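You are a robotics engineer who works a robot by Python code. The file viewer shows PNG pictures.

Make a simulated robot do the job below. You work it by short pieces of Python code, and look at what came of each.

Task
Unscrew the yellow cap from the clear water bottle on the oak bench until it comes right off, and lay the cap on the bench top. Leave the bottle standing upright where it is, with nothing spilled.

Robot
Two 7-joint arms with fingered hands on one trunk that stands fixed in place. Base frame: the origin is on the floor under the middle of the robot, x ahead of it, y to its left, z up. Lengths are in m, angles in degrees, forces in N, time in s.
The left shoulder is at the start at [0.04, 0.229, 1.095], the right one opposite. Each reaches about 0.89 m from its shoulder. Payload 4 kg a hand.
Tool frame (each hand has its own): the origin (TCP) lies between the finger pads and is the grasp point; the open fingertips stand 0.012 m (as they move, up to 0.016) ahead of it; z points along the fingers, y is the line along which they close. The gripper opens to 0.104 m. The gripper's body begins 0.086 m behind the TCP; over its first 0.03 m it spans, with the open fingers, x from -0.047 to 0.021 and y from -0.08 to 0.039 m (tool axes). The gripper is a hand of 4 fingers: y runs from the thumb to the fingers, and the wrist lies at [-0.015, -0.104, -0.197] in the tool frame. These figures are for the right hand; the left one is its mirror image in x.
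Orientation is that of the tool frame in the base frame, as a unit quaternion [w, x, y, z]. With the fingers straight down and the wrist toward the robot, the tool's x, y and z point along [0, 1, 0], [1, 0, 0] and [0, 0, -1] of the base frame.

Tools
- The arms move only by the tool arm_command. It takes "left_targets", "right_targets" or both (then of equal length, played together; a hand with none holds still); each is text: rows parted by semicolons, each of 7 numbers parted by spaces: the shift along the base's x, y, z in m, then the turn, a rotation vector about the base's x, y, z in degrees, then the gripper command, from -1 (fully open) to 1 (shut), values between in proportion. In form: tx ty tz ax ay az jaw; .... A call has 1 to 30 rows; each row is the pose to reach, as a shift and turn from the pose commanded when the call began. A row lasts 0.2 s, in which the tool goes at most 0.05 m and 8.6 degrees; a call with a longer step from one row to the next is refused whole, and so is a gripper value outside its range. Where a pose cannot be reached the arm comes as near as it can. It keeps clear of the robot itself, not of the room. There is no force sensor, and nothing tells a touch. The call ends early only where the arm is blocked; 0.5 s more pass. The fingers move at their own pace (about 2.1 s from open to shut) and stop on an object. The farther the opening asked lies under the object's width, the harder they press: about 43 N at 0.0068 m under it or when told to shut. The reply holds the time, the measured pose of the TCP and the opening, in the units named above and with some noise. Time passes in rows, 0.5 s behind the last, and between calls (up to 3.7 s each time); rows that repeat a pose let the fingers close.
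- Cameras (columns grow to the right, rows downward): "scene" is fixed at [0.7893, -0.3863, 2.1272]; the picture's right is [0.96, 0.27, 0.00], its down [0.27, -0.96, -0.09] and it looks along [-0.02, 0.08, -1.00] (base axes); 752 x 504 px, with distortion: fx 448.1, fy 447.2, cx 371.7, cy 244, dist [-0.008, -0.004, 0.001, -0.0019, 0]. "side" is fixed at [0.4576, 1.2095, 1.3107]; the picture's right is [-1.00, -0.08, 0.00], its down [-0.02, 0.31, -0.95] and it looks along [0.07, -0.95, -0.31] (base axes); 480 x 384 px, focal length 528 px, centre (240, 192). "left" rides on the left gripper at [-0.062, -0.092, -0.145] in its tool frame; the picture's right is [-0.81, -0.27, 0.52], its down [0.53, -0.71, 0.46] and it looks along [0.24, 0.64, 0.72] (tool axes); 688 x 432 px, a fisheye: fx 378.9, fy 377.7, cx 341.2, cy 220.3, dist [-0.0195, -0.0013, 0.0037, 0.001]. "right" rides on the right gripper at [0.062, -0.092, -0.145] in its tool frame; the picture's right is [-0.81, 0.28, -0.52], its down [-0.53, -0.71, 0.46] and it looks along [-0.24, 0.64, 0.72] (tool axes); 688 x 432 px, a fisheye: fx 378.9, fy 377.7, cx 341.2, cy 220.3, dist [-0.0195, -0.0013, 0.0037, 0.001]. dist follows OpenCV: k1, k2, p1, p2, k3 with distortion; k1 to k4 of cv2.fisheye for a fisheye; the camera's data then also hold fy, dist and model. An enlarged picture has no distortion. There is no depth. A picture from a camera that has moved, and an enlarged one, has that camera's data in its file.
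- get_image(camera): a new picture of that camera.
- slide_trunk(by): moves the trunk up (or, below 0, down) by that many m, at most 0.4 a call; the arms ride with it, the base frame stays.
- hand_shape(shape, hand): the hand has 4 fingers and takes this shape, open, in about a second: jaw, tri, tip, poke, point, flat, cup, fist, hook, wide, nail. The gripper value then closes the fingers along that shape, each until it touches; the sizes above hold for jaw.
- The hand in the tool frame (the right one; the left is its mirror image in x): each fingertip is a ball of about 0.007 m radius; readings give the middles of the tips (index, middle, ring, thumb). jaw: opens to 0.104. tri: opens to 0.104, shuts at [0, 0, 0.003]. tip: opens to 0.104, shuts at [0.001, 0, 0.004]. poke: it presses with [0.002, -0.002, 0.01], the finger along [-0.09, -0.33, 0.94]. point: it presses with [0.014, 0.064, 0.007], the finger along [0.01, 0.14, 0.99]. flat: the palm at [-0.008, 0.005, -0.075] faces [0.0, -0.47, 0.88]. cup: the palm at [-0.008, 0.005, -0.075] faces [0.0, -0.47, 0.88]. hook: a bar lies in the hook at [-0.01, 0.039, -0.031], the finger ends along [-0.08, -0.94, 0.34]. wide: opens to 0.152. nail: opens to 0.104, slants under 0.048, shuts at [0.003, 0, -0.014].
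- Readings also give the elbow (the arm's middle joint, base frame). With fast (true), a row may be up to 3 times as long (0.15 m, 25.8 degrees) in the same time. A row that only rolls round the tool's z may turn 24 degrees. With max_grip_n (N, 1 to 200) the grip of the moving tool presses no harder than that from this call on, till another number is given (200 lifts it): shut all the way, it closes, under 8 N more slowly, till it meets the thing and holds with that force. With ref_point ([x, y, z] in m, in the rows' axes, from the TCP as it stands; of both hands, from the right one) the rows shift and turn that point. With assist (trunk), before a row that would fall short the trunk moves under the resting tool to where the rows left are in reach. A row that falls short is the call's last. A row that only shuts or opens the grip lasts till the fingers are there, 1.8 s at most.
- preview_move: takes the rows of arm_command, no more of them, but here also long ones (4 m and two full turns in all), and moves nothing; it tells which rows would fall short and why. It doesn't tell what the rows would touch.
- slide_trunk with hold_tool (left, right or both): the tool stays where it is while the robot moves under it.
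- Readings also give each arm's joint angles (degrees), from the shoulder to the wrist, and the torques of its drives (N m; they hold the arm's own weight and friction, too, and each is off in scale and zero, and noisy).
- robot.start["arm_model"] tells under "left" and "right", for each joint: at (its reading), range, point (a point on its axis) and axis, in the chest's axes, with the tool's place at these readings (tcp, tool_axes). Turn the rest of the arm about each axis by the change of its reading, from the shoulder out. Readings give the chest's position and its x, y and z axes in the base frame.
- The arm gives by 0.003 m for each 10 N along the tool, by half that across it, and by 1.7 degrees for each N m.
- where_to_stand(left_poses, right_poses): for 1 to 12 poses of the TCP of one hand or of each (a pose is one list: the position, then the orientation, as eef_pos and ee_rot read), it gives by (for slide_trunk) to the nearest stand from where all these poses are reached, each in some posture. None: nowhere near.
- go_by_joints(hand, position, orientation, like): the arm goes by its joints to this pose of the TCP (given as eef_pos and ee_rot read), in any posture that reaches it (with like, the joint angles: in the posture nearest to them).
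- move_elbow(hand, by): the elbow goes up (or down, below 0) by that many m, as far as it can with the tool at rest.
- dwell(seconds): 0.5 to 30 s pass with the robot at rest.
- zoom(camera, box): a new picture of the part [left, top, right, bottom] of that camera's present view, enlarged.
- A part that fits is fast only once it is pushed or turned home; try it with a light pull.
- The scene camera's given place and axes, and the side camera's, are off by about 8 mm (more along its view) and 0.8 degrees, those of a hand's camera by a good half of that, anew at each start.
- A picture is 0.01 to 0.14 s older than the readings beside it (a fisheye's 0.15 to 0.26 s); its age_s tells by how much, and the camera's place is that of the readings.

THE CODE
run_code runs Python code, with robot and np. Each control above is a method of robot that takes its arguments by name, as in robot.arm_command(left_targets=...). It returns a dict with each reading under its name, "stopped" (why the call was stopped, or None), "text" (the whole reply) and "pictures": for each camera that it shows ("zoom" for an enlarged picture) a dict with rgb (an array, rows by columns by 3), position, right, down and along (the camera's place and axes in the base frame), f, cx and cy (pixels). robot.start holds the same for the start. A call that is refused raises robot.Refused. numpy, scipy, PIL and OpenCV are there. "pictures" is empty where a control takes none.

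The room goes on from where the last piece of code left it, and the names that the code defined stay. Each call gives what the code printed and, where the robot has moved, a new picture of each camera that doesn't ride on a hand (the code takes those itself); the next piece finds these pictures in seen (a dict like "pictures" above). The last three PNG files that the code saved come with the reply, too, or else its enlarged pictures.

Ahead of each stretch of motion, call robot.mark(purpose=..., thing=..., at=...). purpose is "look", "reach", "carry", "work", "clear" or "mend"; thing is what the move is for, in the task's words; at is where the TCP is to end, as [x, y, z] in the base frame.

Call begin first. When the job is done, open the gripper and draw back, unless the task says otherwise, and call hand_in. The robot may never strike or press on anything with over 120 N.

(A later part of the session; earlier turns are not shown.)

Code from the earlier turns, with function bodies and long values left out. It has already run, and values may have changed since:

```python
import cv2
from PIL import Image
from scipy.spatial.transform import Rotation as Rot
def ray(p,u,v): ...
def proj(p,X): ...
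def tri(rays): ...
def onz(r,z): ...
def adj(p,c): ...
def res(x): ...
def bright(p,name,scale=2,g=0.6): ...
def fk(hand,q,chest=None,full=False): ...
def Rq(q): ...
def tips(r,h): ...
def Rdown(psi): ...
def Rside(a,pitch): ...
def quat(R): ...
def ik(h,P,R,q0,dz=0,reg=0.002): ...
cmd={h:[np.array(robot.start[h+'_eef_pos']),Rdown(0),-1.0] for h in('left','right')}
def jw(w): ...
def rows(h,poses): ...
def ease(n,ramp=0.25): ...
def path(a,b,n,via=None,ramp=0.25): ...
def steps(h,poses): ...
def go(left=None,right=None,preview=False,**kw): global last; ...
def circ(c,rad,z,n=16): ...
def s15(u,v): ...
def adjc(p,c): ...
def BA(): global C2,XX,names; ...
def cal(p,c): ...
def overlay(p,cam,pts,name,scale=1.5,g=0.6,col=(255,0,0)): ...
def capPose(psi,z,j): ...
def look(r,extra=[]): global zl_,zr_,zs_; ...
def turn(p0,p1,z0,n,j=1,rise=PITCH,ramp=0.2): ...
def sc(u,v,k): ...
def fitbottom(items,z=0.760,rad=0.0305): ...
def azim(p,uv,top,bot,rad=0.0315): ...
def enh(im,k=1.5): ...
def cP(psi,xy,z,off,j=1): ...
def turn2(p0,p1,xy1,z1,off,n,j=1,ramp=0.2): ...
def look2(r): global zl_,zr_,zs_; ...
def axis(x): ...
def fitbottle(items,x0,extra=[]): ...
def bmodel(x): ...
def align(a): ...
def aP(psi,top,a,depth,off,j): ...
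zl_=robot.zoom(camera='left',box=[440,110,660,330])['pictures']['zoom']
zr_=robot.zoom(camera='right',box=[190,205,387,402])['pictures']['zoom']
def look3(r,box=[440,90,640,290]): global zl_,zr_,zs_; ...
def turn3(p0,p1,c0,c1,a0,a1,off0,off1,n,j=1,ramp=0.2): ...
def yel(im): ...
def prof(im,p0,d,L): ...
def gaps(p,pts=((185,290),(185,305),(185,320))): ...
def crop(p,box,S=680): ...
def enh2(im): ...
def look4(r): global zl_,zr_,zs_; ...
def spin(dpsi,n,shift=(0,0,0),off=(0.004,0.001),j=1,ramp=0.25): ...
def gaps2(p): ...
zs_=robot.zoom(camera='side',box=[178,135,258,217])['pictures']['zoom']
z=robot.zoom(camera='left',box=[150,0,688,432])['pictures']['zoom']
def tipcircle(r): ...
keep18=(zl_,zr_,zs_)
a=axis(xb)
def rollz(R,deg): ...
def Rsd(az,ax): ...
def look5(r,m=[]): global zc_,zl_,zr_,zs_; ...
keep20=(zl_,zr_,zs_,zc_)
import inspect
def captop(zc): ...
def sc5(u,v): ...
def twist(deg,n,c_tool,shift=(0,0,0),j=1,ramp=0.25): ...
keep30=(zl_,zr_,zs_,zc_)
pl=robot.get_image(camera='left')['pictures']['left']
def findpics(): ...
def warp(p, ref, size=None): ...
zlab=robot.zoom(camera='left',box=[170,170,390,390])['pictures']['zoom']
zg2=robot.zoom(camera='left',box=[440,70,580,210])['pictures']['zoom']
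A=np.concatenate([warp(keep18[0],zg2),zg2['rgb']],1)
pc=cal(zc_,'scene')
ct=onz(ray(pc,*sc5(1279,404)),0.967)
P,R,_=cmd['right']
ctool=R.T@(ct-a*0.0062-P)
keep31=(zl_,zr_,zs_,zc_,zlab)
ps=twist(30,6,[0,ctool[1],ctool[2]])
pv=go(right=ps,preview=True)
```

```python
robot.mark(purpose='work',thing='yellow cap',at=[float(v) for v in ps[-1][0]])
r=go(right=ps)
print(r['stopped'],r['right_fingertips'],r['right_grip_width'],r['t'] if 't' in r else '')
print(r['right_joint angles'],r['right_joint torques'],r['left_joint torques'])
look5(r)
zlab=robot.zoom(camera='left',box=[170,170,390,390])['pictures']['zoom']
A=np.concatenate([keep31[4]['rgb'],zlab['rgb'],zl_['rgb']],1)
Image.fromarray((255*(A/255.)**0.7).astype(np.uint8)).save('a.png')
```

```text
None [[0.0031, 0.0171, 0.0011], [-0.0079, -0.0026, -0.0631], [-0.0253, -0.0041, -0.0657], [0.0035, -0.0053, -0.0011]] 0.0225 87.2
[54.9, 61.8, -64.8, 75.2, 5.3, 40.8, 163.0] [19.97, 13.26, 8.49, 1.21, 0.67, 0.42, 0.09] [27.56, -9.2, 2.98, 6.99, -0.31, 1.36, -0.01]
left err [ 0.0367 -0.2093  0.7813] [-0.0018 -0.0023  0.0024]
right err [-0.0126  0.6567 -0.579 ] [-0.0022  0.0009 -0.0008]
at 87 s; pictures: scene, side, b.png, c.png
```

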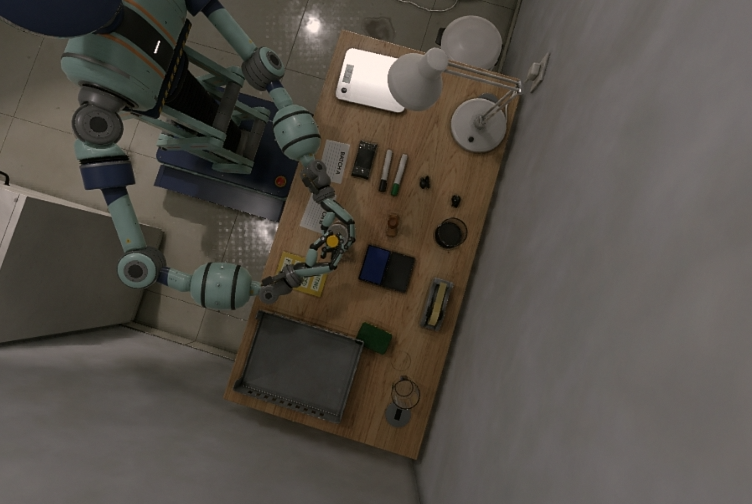

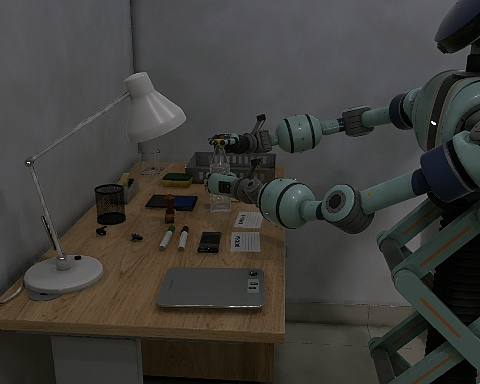

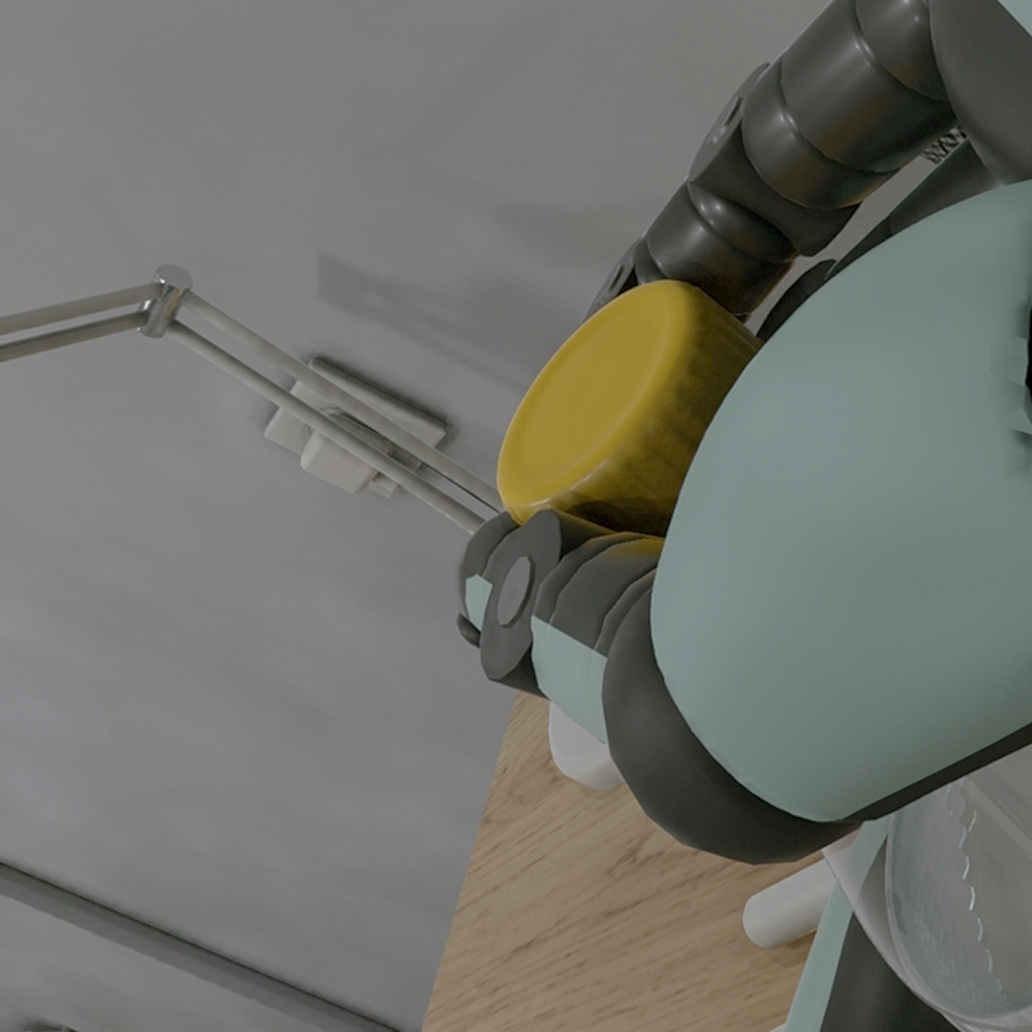

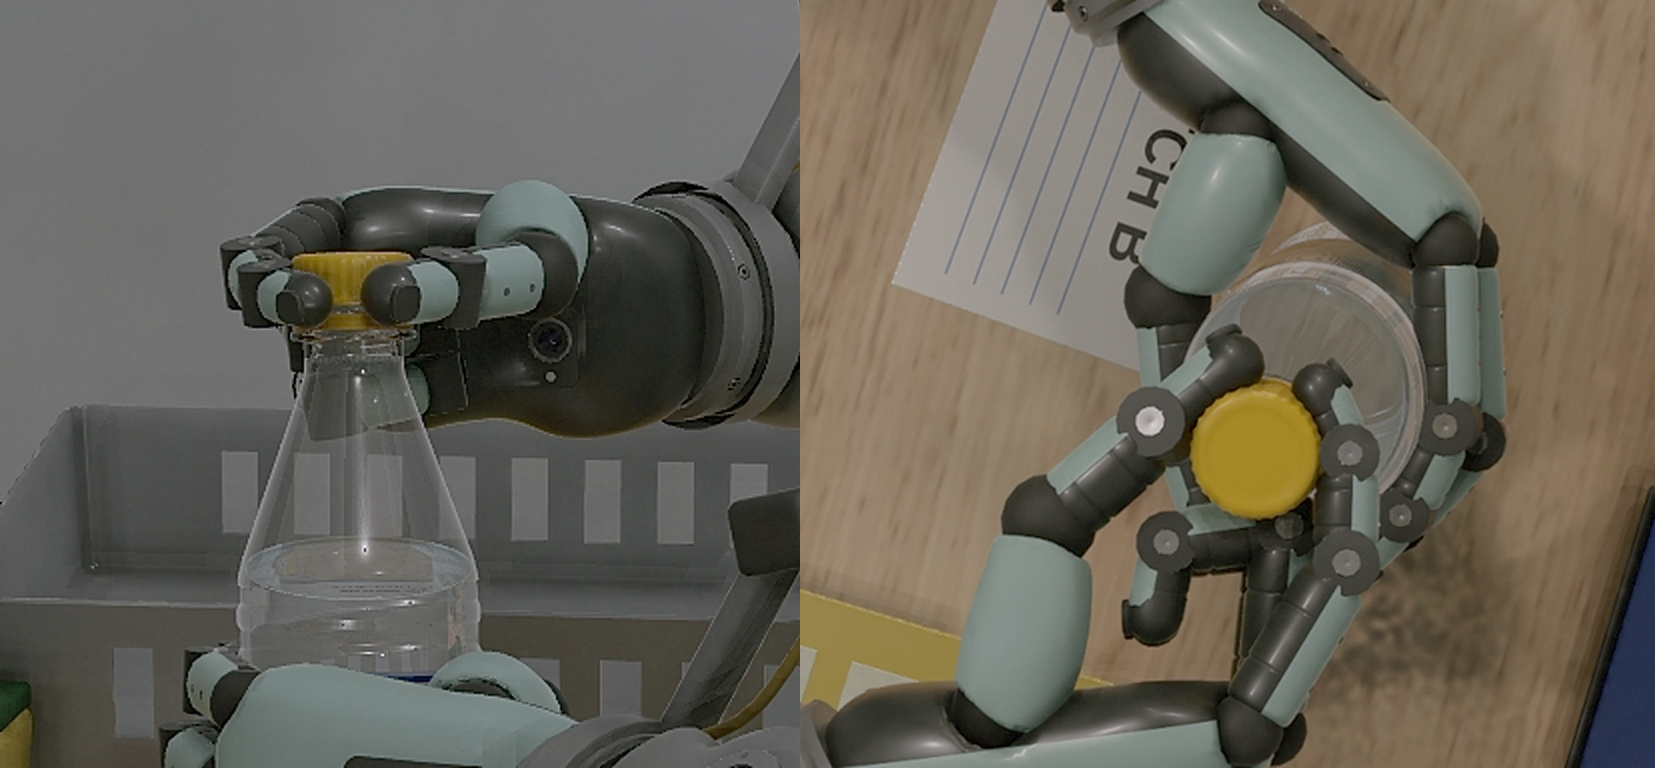

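```python
keep32=(zl_,zr_,zs_,zc_,zlab)
zg3=robot.zoom(camera='left',box=[440,110,580,250])['pictures']['zoom']
A=np.concatenate([keep31[4]['rgb'],zlab['rgb']],1)
Image.fromarray((255*(A/255.)**0.7).astype(np.uint8)).save('d.png')
bright(zg3,'e.png',1.5,0.7)
z2=robot.zoom(camera='side',box=[160,120,280,216])['pictures']['zoom']
bright(z2,'f.png',2)
```

```text
at 87 s; pictures: d.png, e.png, f.png
```

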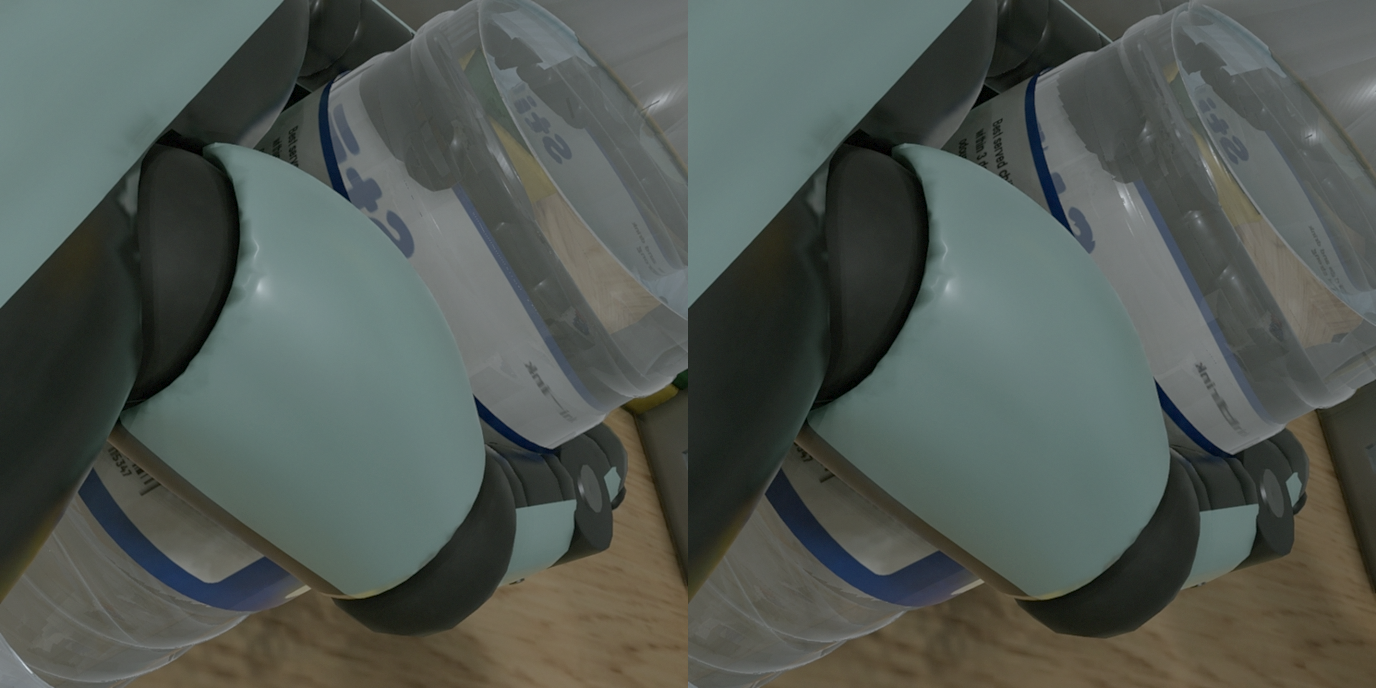

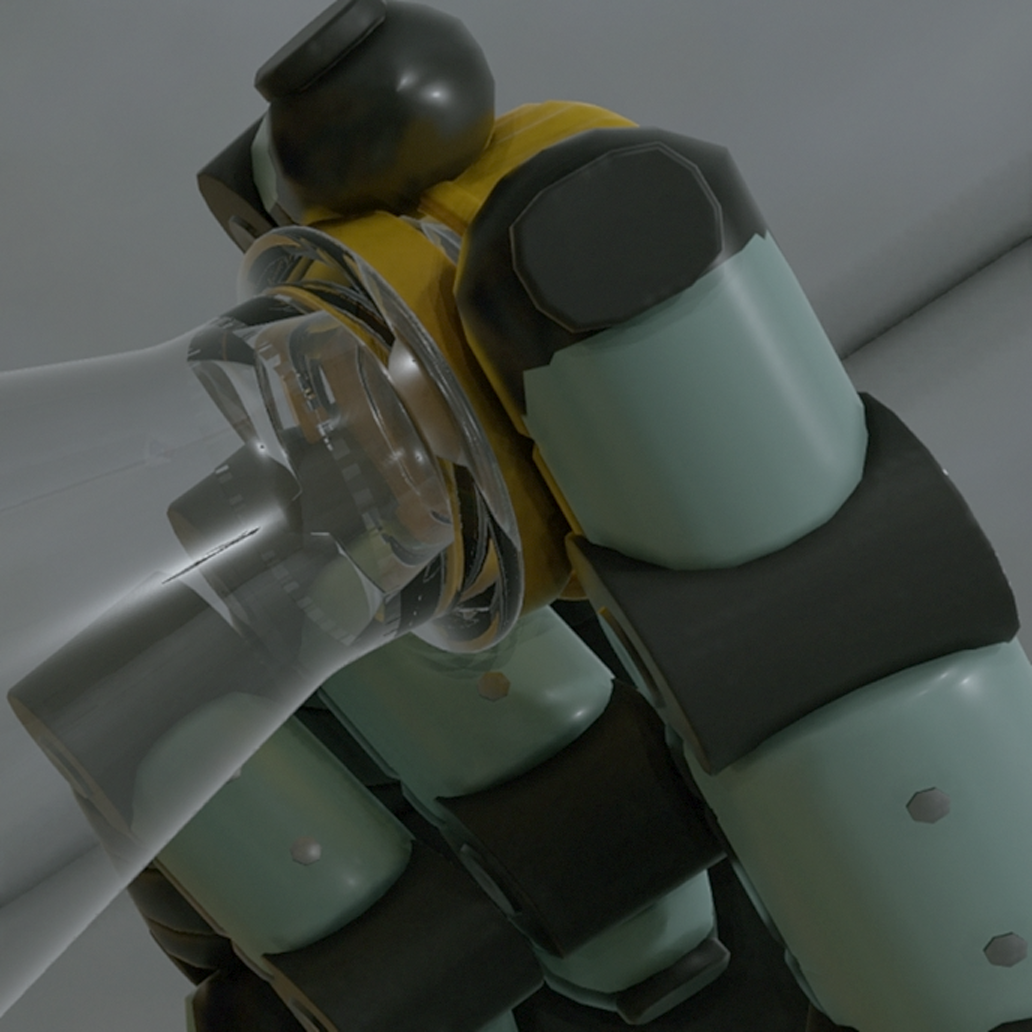

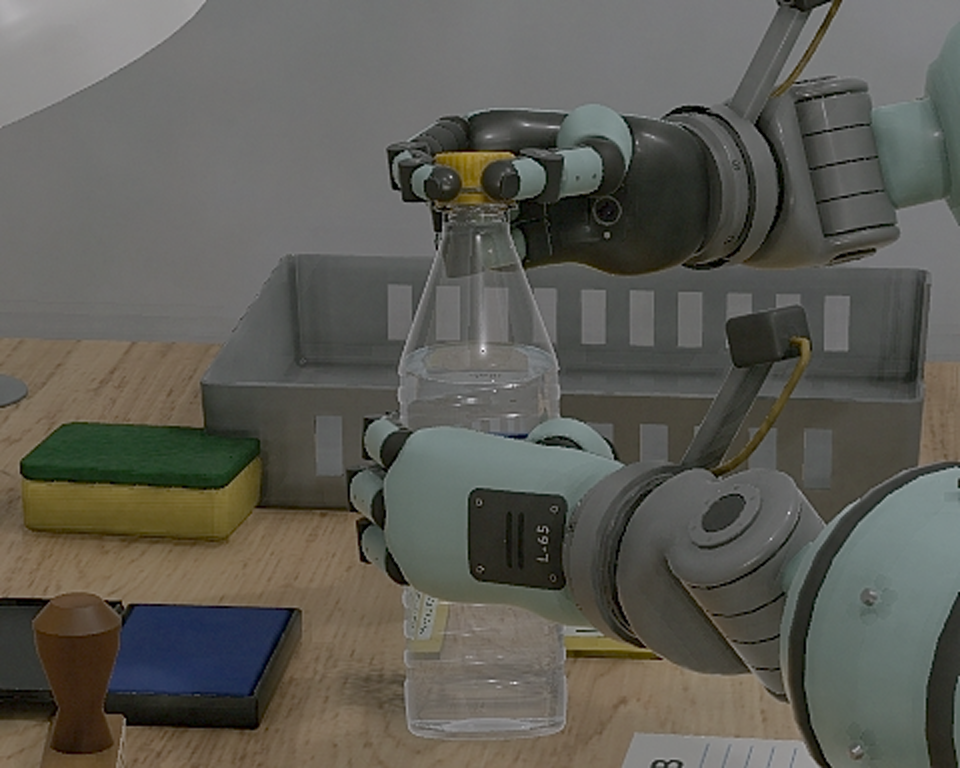

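```python
zt=robot.zoom(camera='scene',box=[313,222,353,262])['pictures']['zoom']
print(zt['rgb'].shape,zt['f'],zc_['f'])
def up(zc,u,v,h=55,s=7):
    x,y=sc5(u,v);im=zc['rgb']
    M=np.array([[s,0,-s*(x-h)],[0,s,-s*(y-h)]],float)
    return cv2.warpAffine(im,M,(2*h*s,2*h*s),flags=cv2.INTER_CUBIC)
A=np.concatenate([up(keep30[3],1275,381),up(keep31[3],1279,404),up(keep32[3],1255,452)],1)
Image.fromarray((255*(A/255.)**0.7).astype(np.uint8)).save('d.png')
def ups(zs,u,v,h=45,s=8):
    M=np.array([[s,0,-s*(u/2-h)],[0,s,-s*(v/2-h*0.7)]],float)
    return cv2.warpAffine(zs['rgb'],M,(2*h*s,int(1.4*h*s)),flags=cv2.INTER_CUBIC)
A=np.concatenate([ups(keep30[2],347,300),ups(keep31[2],337,300),ups(keep32[2],353,295)],1)
Image.fromarray((255*(A/255.)**0.6).astype(np.uint8)).save('e.png')
```

```text
(503, 752, 3) 5628.8 3214.5
at 87 s; pictures: none, as the robot has not moved
```

View /d.png

```text
The path /d.png does not exist. Please provide a valid path.
```

```python
import os
print(os.getcwd())
Image.open('d.png').save('g1.png');Image.open('e.png').save('g2.png')
```

```text
/workdir/runs/start0
at 87 s; pictures: none, as the robot has not moved
```

View /workdir/runs/start0/g1.png

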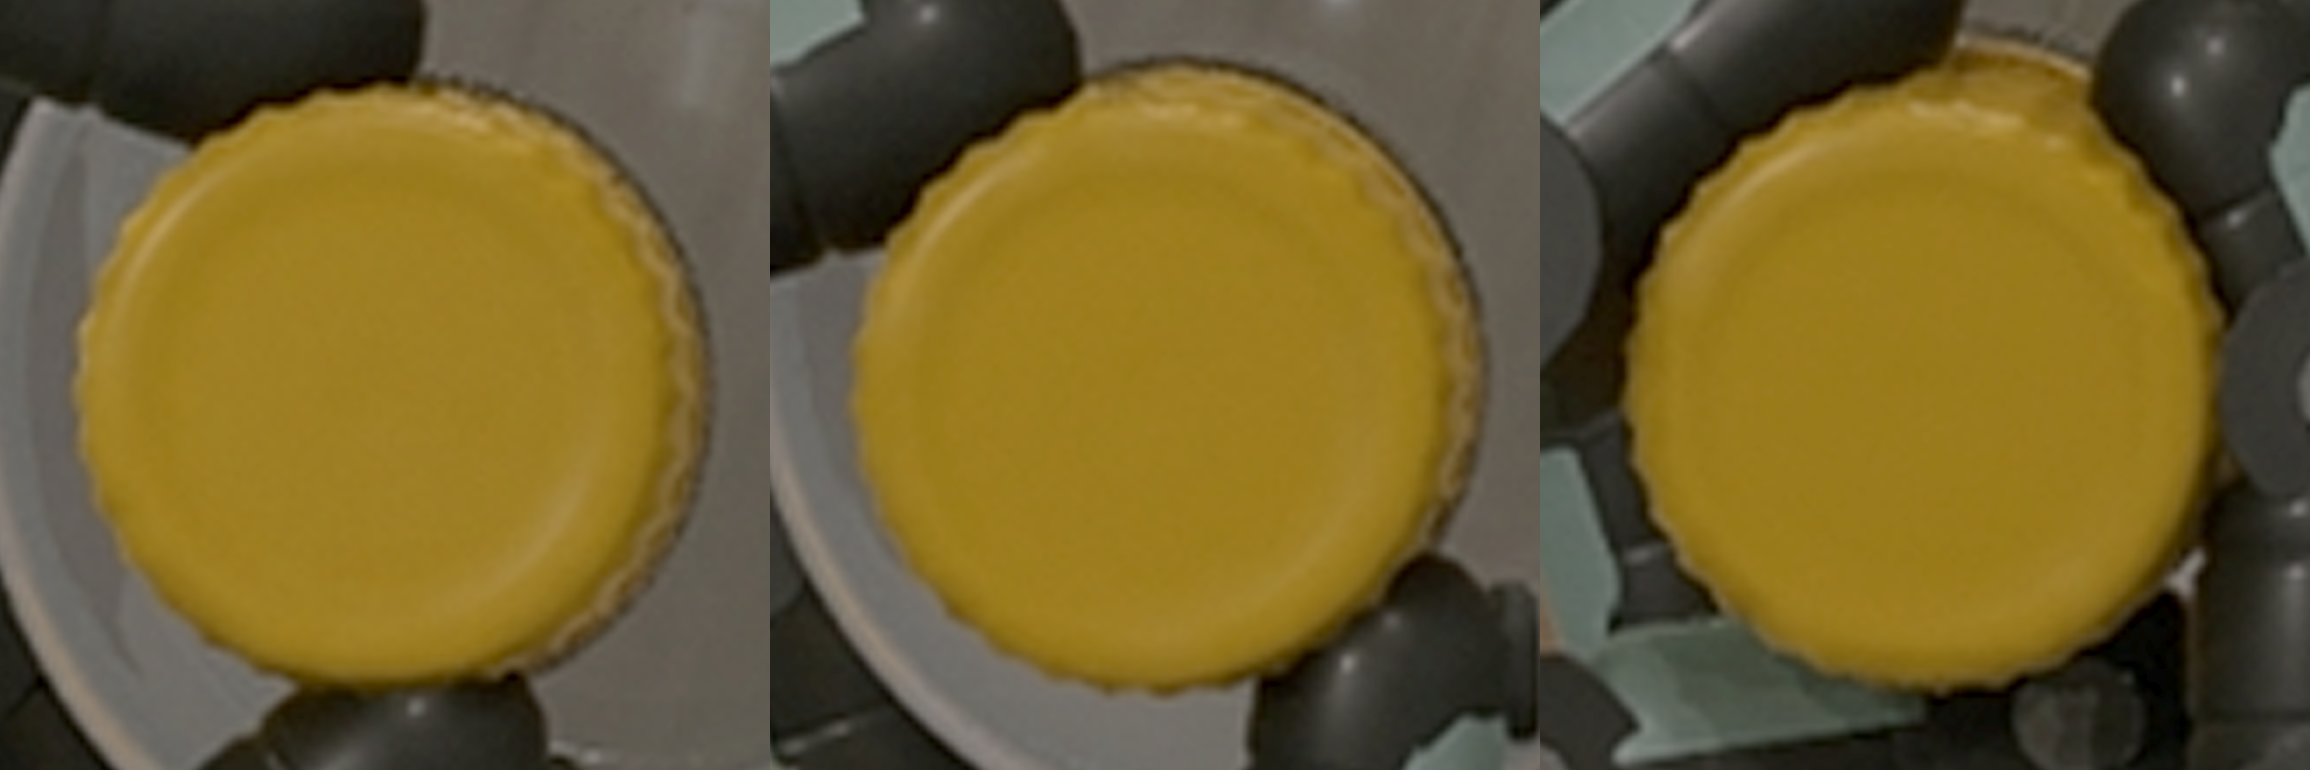

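View /workdir/runs/start0/g2.png

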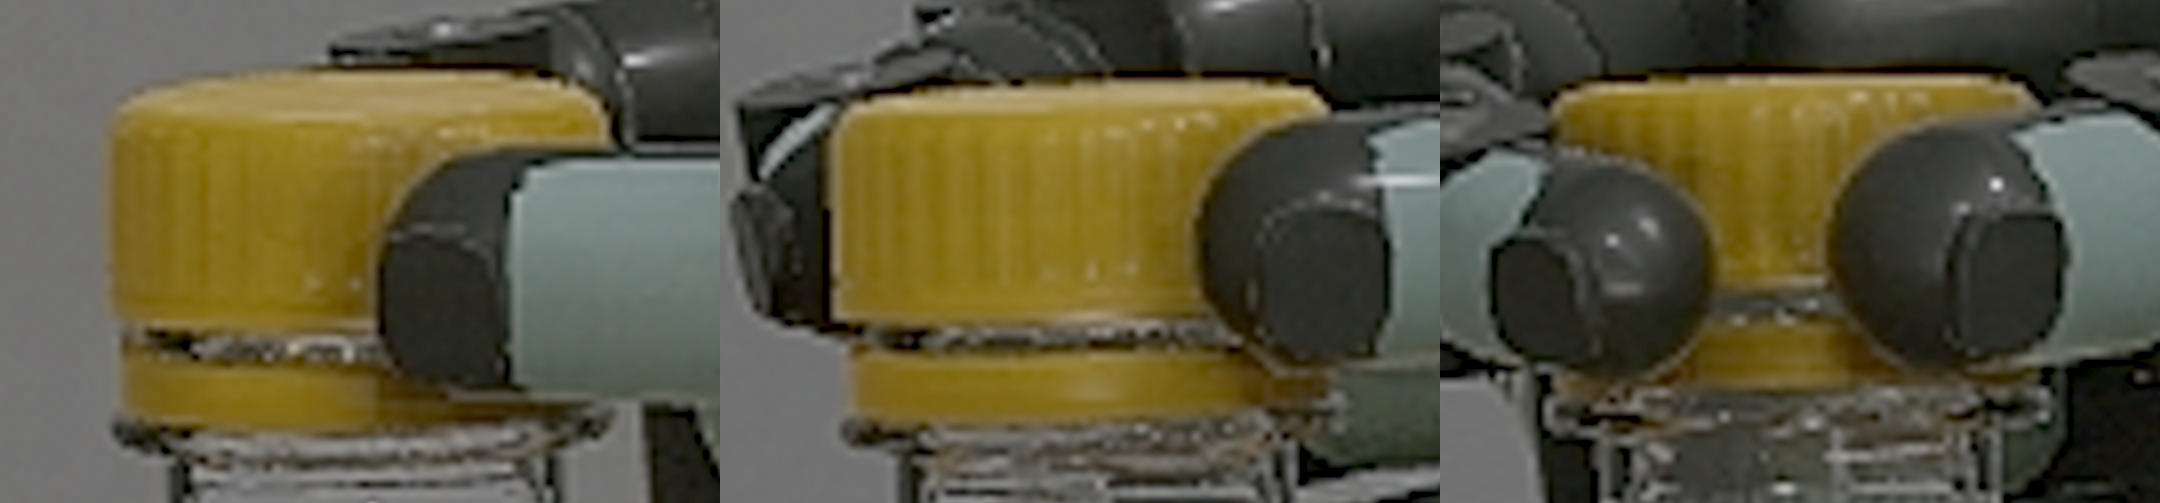

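```python
from scipy.ndimage import map_coordinates
def ribphase(zc,u,v,a0=125,a1=265,raw=False,r0=43):
    x,y=(u,v) if raw else sc5(u,v)
    im=zc['rgb'].astype(np.float32);Y=(im[...,0]+im[...,1])/2-im[...,2]
    ang=np.arange(a0,a1,0.5);rr=np.arange(r0*0.8,r0*1.2,0.1)
    A=np.radians(ang)[:,None]
    V=map_coordinates(Y,[y-rr*np.sin(A),x+rr*np.cos(A)],order=3)
    lo=V[:,-15:].mean(1,keepdims=True);hi=V[:,:30].mean(1,keepdims=True)
    Vn=(V-lo)/(hi-lo)
    rad=np.array([rr[np.where(q>0.4)[0].max()] for q in Vn])
    B=np.stack([np.ones_like(ang),np.cos(A[:,0]),np.sin(A[:,0])],1)
    co=np.linalg.lstsq(B,rad,rcond=None)[0]
    if np.hypot(*co[1:])>0.05: return ribphase(zc,x+co[1],y-co[2],a0,a1,True,co[0])
    res=rad-B@co;out={}
    for N in(30,31,32,33,34,36):
        c=(res*np.exp(1j*N*A[:,0])).mean();out[N]=(round(abs(c),3),round(np.degrees(np.angle(c))/N,1))
    return np.round([x,y,co[0]],1),out
for kp,uv in((keep20,None),(keep30,(1275,381)),(keep31,(1279,404)),(keep32,(1255,452))):
    if uv: print(ribphase(kp[3],*uv))
```

```text
(array([405.3, 250. ,  42.4]), {30: (np.float64(0.055), np.float64(0.2)), 31: (np.float64(0.119), np.float64(-5.8)), 32: (np.float64(0.151), np.float64(0.3)), 33: (np.float64(0.121), np.float64(-4.9)), 34: (np.float64(0.045), np.float64(0.9)), 36: (np.float64(0.04), np.float64(-3.5))})
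(array([409.7, 265.2,  43.1]), {30: (np.float64(0.029), np.float64(4.7)), 31: (np.float64(0.094), np.float64(-2.5)), 32: (np.float64(0.143), np.float64(3.3)), 33: (np.float64(0.13), np.float64(-2.0)), 34: (np.float64(0.066), np.float64(3.4)), 36: (np.float64(0.034), np.float64(-0.3))})
(array([394.6, 295.8,  43. ]), {30: (np.float64(0.023), np.float64(5.8)), 31: (np.float64(0.078), np.float64(-2.3)), 32: (np.float64(0.134), np.float64(3.4)), 33: (np.float64(0.13), np.float64(-1.9)), 34: (np.float64(0.071), np.float64(3.6)), 36: (np.float64(0.036), np.float64(-1.0))})
at 87 s; pictures: none, as the robot has not moved
```

```python
am=robot.start['arm_model']
for h in am: 
    try: print(h,[j_['range'] for j_ in am[h]['joints']])
    except Exception as e: print(h,type(am[h]), list(am[h].keys()) if isinstance(am[h],dict) else len(am[h]))
pc=cal(zc_,'scene');ps_=cal(zs_,'side')
ct=onz(ray(pc,*sc5(1255,452)),0.967);print('cap top',ct)
print(tri([ray(pc,*sc5(1255,452)),ray(ps_,353/2,255/2)]))
P,R,_=cmd['right']
for nm,uv,zz_ in(('cap mid',(1258,450),0.961),('thumb tip',(1237,362),0.958),('index tip',(1320,390),0.958),('thumb IP',(1148,420),0.966),('idx DIP',(1350,452),0.966),('mid PIP',(1290,525),0.955),('mid DIP',(1165,540),0.955)):
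    X=onz(ray(pc,*sc5(*uv)),zz_);print(nm,X,R.T@(X-P))
# the middle finger in the earlier open view
```

```text
left <class 'dict'> ['at', 'range', 'point', 'axis', 'slides', 'tcp', 'tool_axes']
right <class 'dict'> ['at', 'range', 'point', 'axis', 'slides', 'tcp', 'tool_axes']
cap top [ 0.6471 -0.3187  0.967 ]
(array([ 0.6475, -0.3187,  0.9681]), [np.float64(0.00032344738951984984), np.float64(0.000323447389519713)])
cap mid [ 0.6469 -0.3177  0.961 ] [ 0.0019  0.0058 -0.0142]
thumb tip [ 0.6356 -0.299   0.958 ] [-0.0032 -0.0064  0.0034]
index tip [ 0.6564 -0.2997  0.958 ] [-0.0029  0.0144  0.0038]
thumb IP [ 0.6206 -0.3186  0.966 ] [ 0.0066 -0.0205 -0.016 ]
idx DIP [ 0.6683 -0.3122  0.966 ] [ 0.0065  0.0268 -0.0072]
mid PIP [ 0.6586 -0.3322  0.955 ] [-0.0024  0.0184 -0.0287]
mid DIP [ 0.6313 -0.3441  0.955 ] [-0.0015 -0.0083 -0.0419]
at 87 s; pictures: none, as the robot has not moved
```

```python
print({h:am[h]['range'] for h in am})
sh=onz(ray(pc,*sc5(1305,381)),0.886);print('shoulder',sh)
top=np.array([0.6473,-0.3187,0.9677])
a_now=(top-sh)/np.linalg.norm(top-sh);print(a_now,np.degrees(np.arctan2(a_now[:2],a_now[2])),'foot',top-0.2156*a_now, 'at left hand',top-0.112*a_now)
pl=robot.zoom(camera='left',box=[130,60,560,430])['pictures']['zoom']
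xb_try=np.r_[top-0.2156*a_now,np.degrees(np.arctan2(a_now[:2],a_now[2]))]
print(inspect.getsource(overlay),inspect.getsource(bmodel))
overlay(pl,'left',bmodel(xb_try),'h1.png')
```

```text
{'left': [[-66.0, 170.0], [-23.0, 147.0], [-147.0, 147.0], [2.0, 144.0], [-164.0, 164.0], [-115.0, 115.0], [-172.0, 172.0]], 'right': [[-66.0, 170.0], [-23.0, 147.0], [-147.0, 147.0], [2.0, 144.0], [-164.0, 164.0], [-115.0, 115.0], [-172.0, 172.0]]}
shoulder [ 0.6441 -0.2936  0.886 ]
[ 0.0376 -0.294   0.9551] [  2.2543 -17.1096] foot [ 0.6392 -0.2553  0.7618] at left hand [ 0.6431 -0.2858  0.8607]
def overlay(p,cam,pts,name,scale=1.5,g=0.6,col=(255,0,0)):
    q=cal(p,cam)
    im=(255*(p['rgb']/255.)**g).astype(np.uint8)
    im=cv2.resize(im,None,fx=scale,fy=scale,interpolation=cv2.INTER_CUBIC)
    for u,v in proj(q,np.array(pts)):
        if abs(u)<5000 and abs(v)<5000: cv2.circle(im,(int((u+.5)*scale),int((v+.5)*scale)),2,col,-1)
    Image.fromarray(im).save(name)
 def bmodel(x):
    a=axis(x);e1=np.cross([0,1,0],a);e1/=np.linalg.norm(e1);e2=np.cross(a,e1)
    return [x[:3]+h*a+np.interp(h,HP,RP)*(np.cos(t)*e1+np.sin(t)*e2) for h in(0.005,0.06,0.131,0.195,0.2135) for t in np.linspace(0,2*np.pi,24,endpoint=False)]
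at 87 s; pictures: h1.png
```

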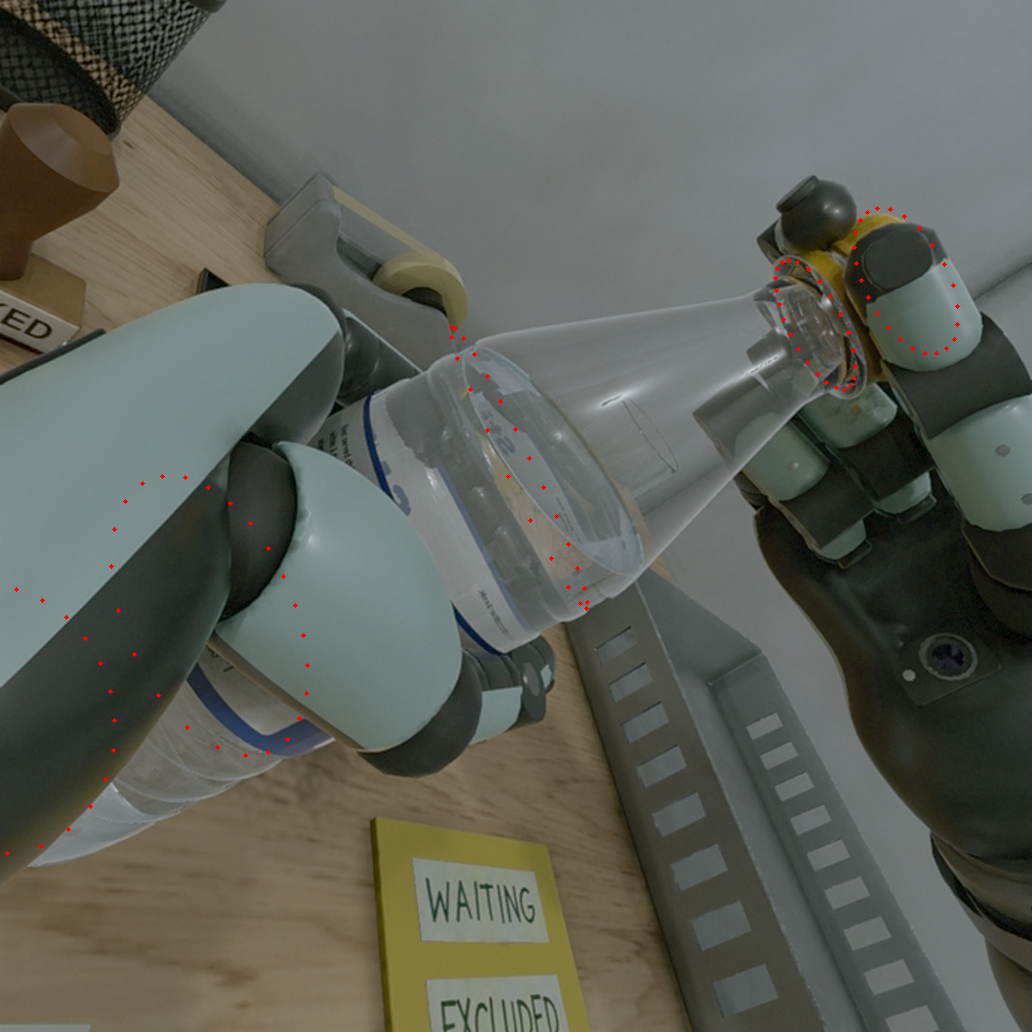

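```python
items=[(pl,'left',1.5,[(400,383),(345,407),(600,319),(720,301),(650,566),(740,475),(540,636),(300,758),(170,815),(100,846)]),
       (z2,'side',2,[(405,665),(565,690),(400,400),(561,400),(424,290),(538,295)])]
xb=fitbottle(items,xb_try,extra=[(zc_,'scene',1,sc5(1255,452),0.2156),(zs_,'side',2,(353,255),0.2156)])
overlay(pl,'left',bmodel(xb),'h2.png')
```

```text
foot [ 0.6413 -0.2678  0.758 ] lean x,y [  1.6456 -13.7202] cap mid [ 0.6471 -0.3174  0.961 ] lowest 0.7518410105055503 res [-1.   0.2 -1.3 -2.  -0.8 -0.9 -0.9  0.4 -0.6 -0.6 -2.4 -0.3 -1.6 -0.9 -0.8  0.3  0.4  0.3 -0.  -1.  -0.3  1. ]
at 87 s; pictures: h2.png
```

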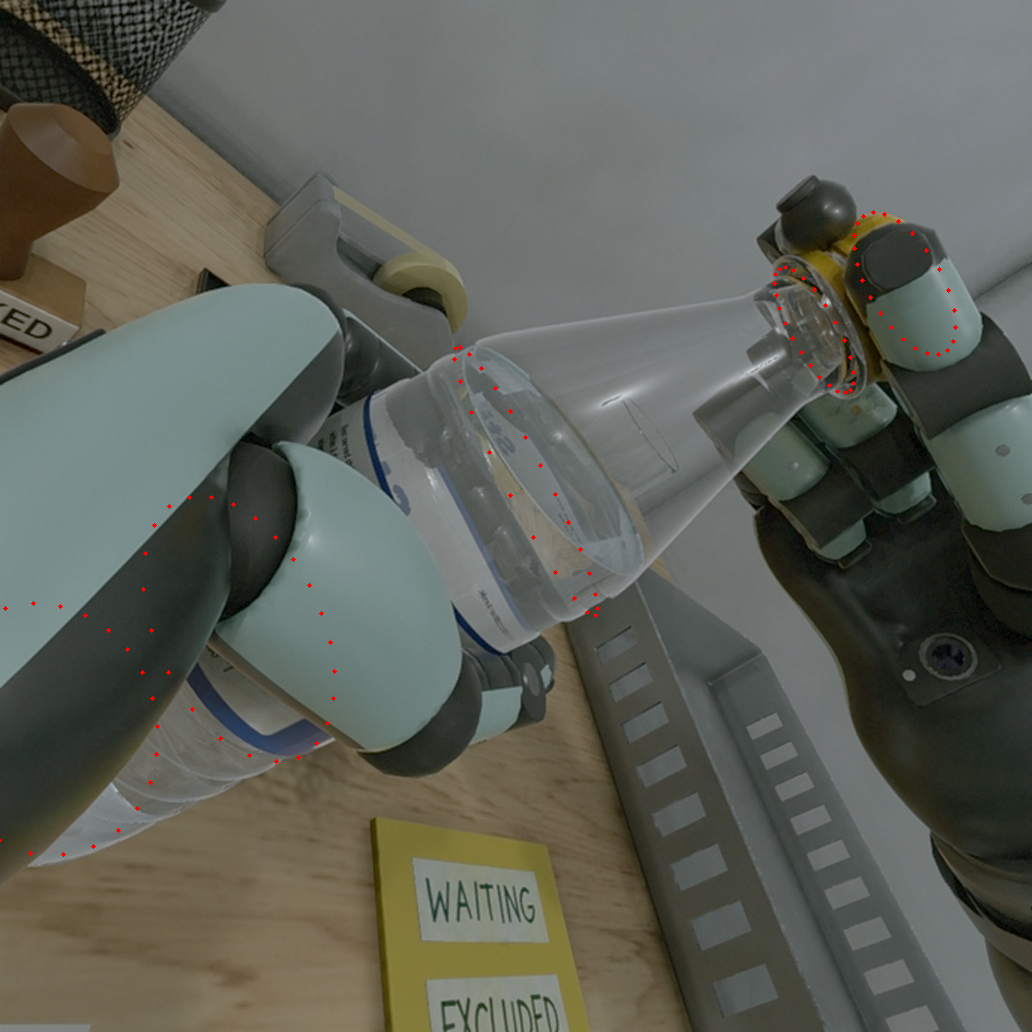

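```python
a_now=axis(xb);top=xb[:3]+0.2156*a_now
a_new=axis([0,0,0,0.5,-3]);top_new=np.array([0.6452,-0.3008,0.9685])
P,R,_=cmd['right']
Rb=align(a_new)@Rot.from_euler('z',-52,degrees=True).as_matrix()@align(a_now).T
rv=Rot.from_matrix(Rb).as_rotvec()
ps=[]
for s in ease(9):
    Q=Rot.from_rotvec(rv*s).as_matrix()
    ps.append([top+(top_new-top)*s+np.array([0,0,0.001*np.sin(np.pi*s)])+Q@(P-top),Q@R,1])
print(steps('right',ps))
print(go(right=ps,preview=True)['text'])
PL,RL,_=cmd['left']
robot.mark(purpose='mend',thing='water bottle',at=[float(v) for v in ps[-1][0]])
jl=jw(0.050)
r=go(left=[[PL,RL,jl]]*10,right=[[P,R,1]]+ps)
print(r['stopped'],r['right_fingertips'],r['right_grip_width'],r['left_fingertips'],r['t'])
print(r['right_joint angles'])
look5(r)
```

```text
[np.float64(0.0033225103517686557), np.float64(7.8263887945035915)]
every row is in reach
right fingertips at the last pose, as now bent (base frame): [[0.662, -0.301, 0.96], [0.598, -0.321, 0.958], [0.594, -0.323, 0.942], [0.648, -0.284, 0.962]]
None [[0.0014, 0.0135, 0.0005], [-0.0077, -0.0021, -0.0611], [-0.0253, -0.0041, -0.0657], [0.0023, -0.0051, -0.0011]] 0.0202 [[-0.0064, 0.0312, 0.0043], [0.0117, 0.0317, 0.0045], [0.0277, 0.0314, -0.0005], [0.0013, -0.0326, 0.0032]] 91.2
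[22.9, 47.7, -23.7, 115.5, -4.5, -45.7, 142.9]
left err [-0.1455 -0.1241  0.1549] [-0.0005  0.0006  0.0012]
right err [ 0.2126  0.1536 -0.0639] [-0.     -0.0006 -0.    ]
at 91 s; pictures: scene, side, a.png, b.png, c.png
```

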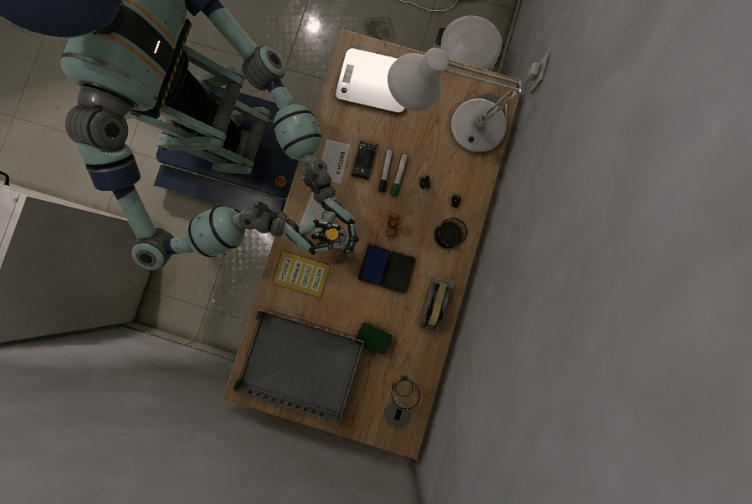

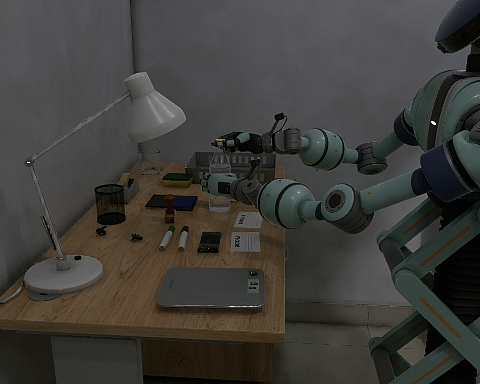

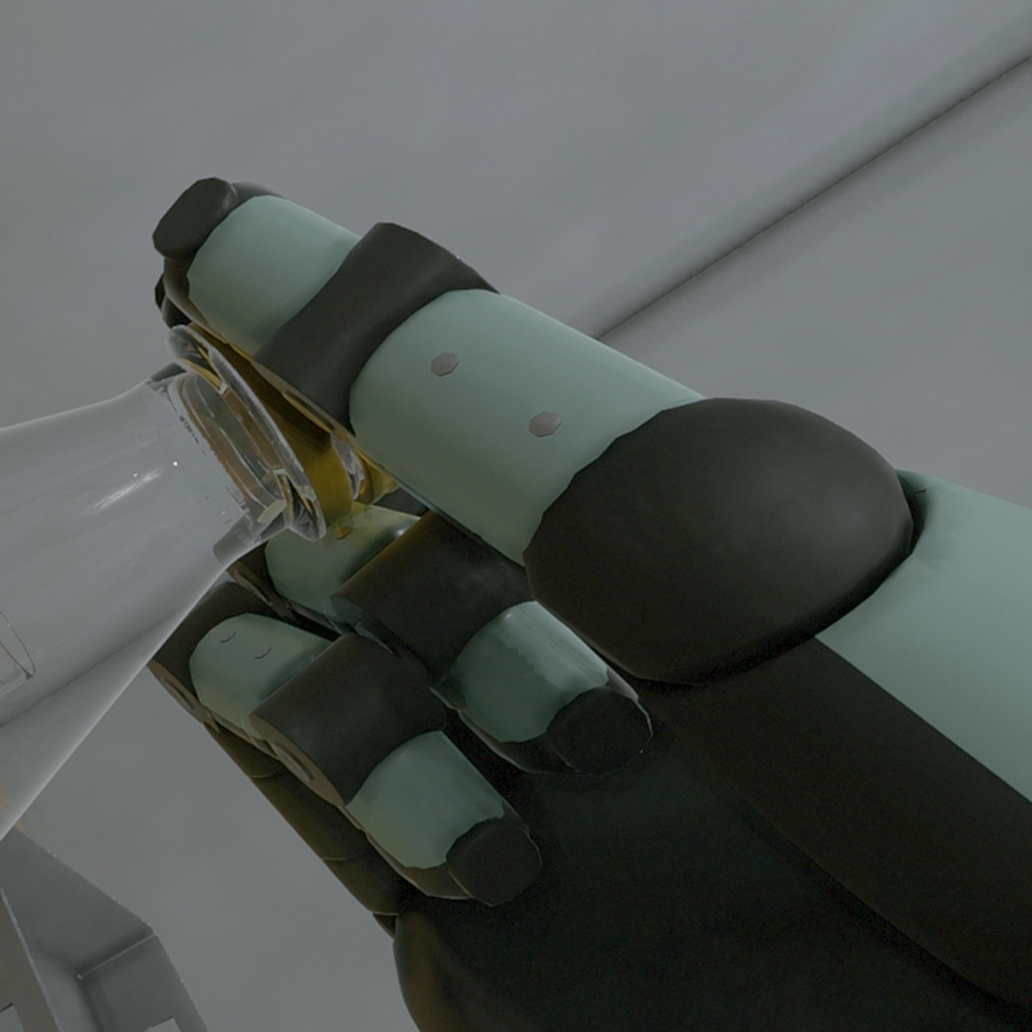

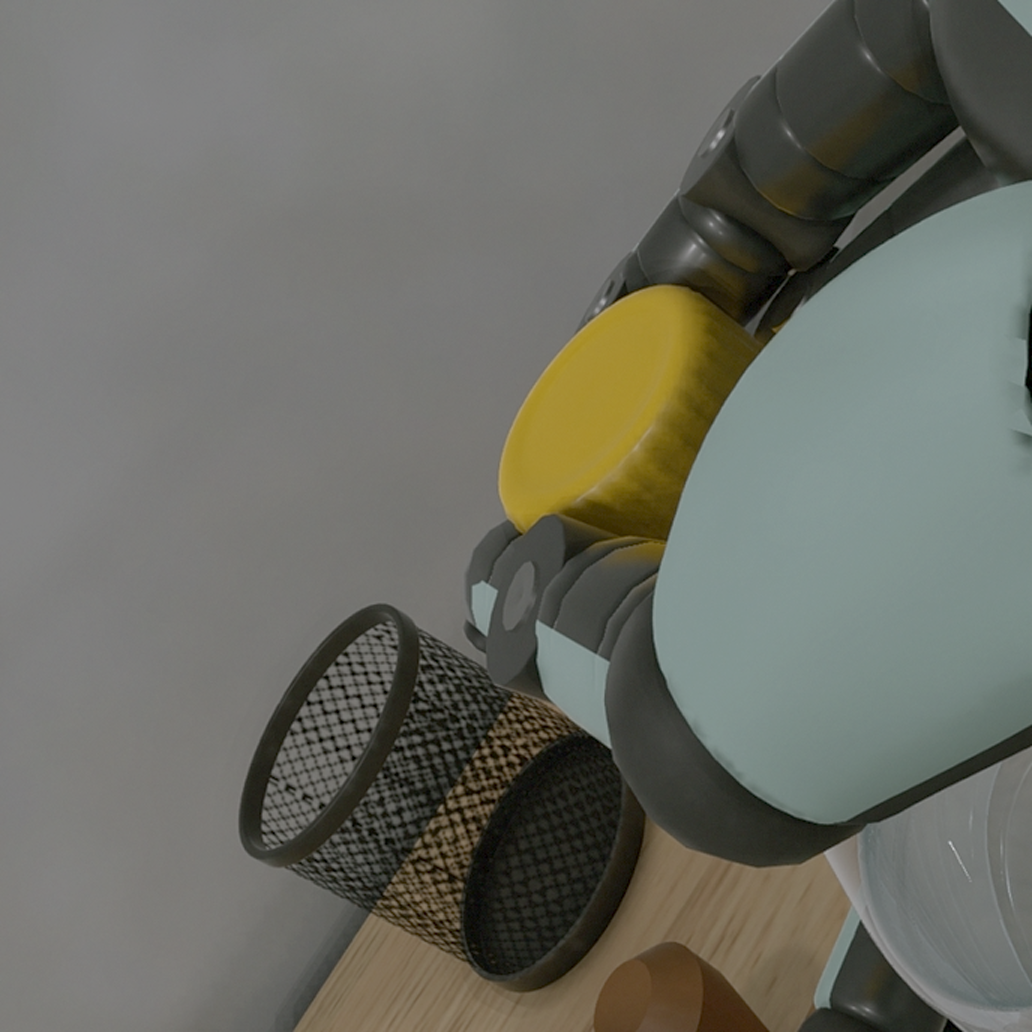

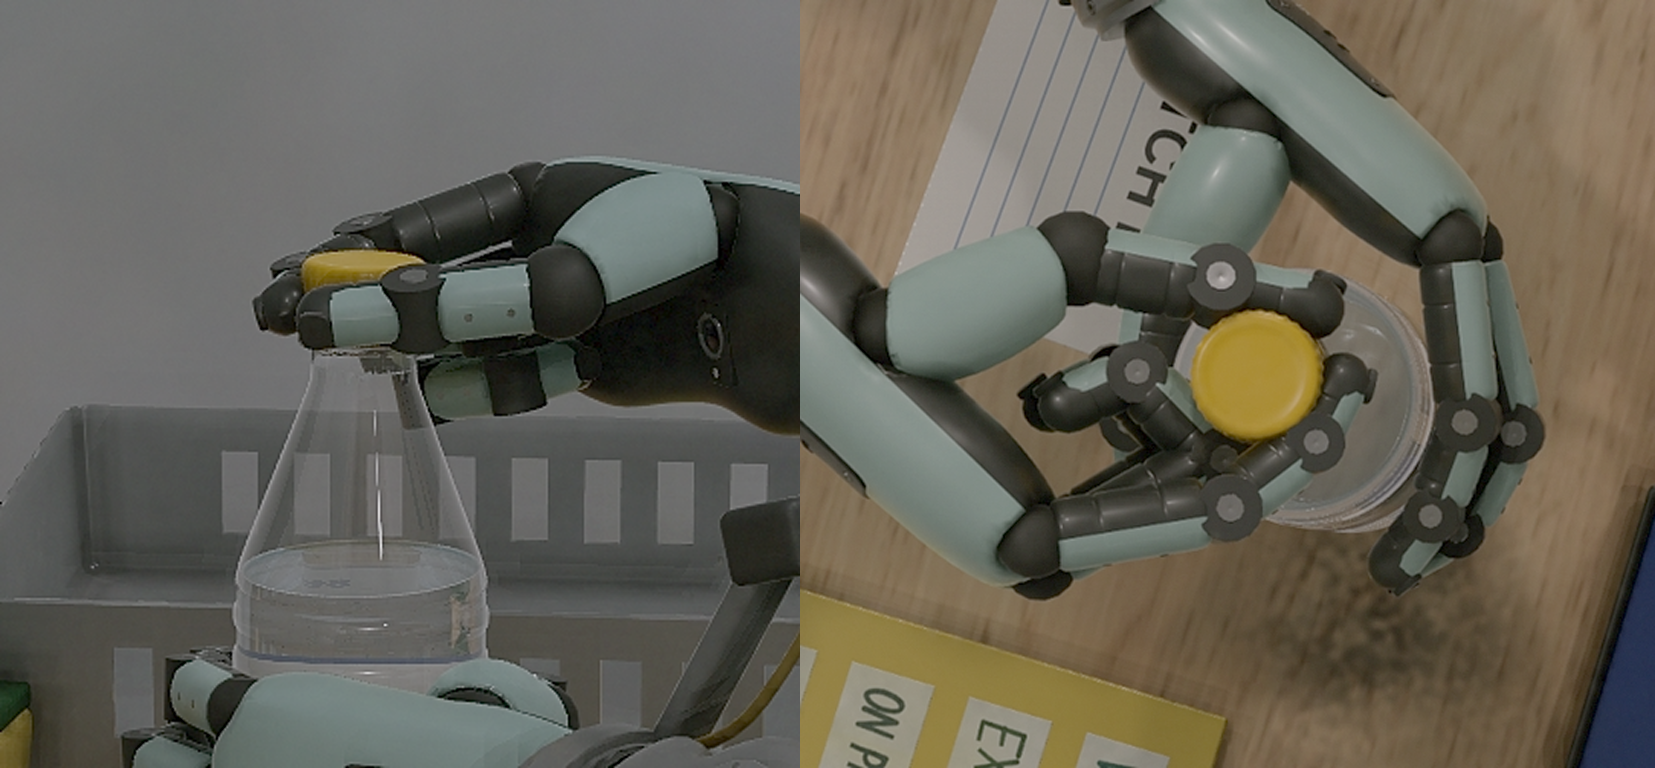

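```python
keep33=(zl_,zr_,zs_,zc_)
pl=robot.zoom(camera='left',box=[130,60,560,430])['pictures']['zoom']
z2=robot.zoom(camera='side',box=[160,124,280,220])['pictures']['zoom']
pc=cal(zc_,'scene');ps_=cal(zs_,'side')
print(tri([ray(pc,*sc5(1253,376)),ray(ps_,364/2,259/2)]))
ct=tri([ray(pc,*sc5(1253,376)),ray(ps_,364/2,259/2)])[0]
xb_try=np.r_[ct-np.array([0,0,0.2156]),0,0]
overlay(pl,'left',bmodel(xb_try),'h3.png');overlay(z2,'side',bmodel(xb_try),'h4.png',scale=2)
zg3=robot.zoom(camera='left',box=[460,140,540,220])['pictures']['zoom'];bright(zg3,'h5.png',1.5)
```

```text
(array([ 0.6425, -0.3019,  0.9709]), [np.float64(0.0006110492715305669), np.float64(0.0006110492715306083)])
at 91 s; pictures: h3.png, h4.png, h5.png
```

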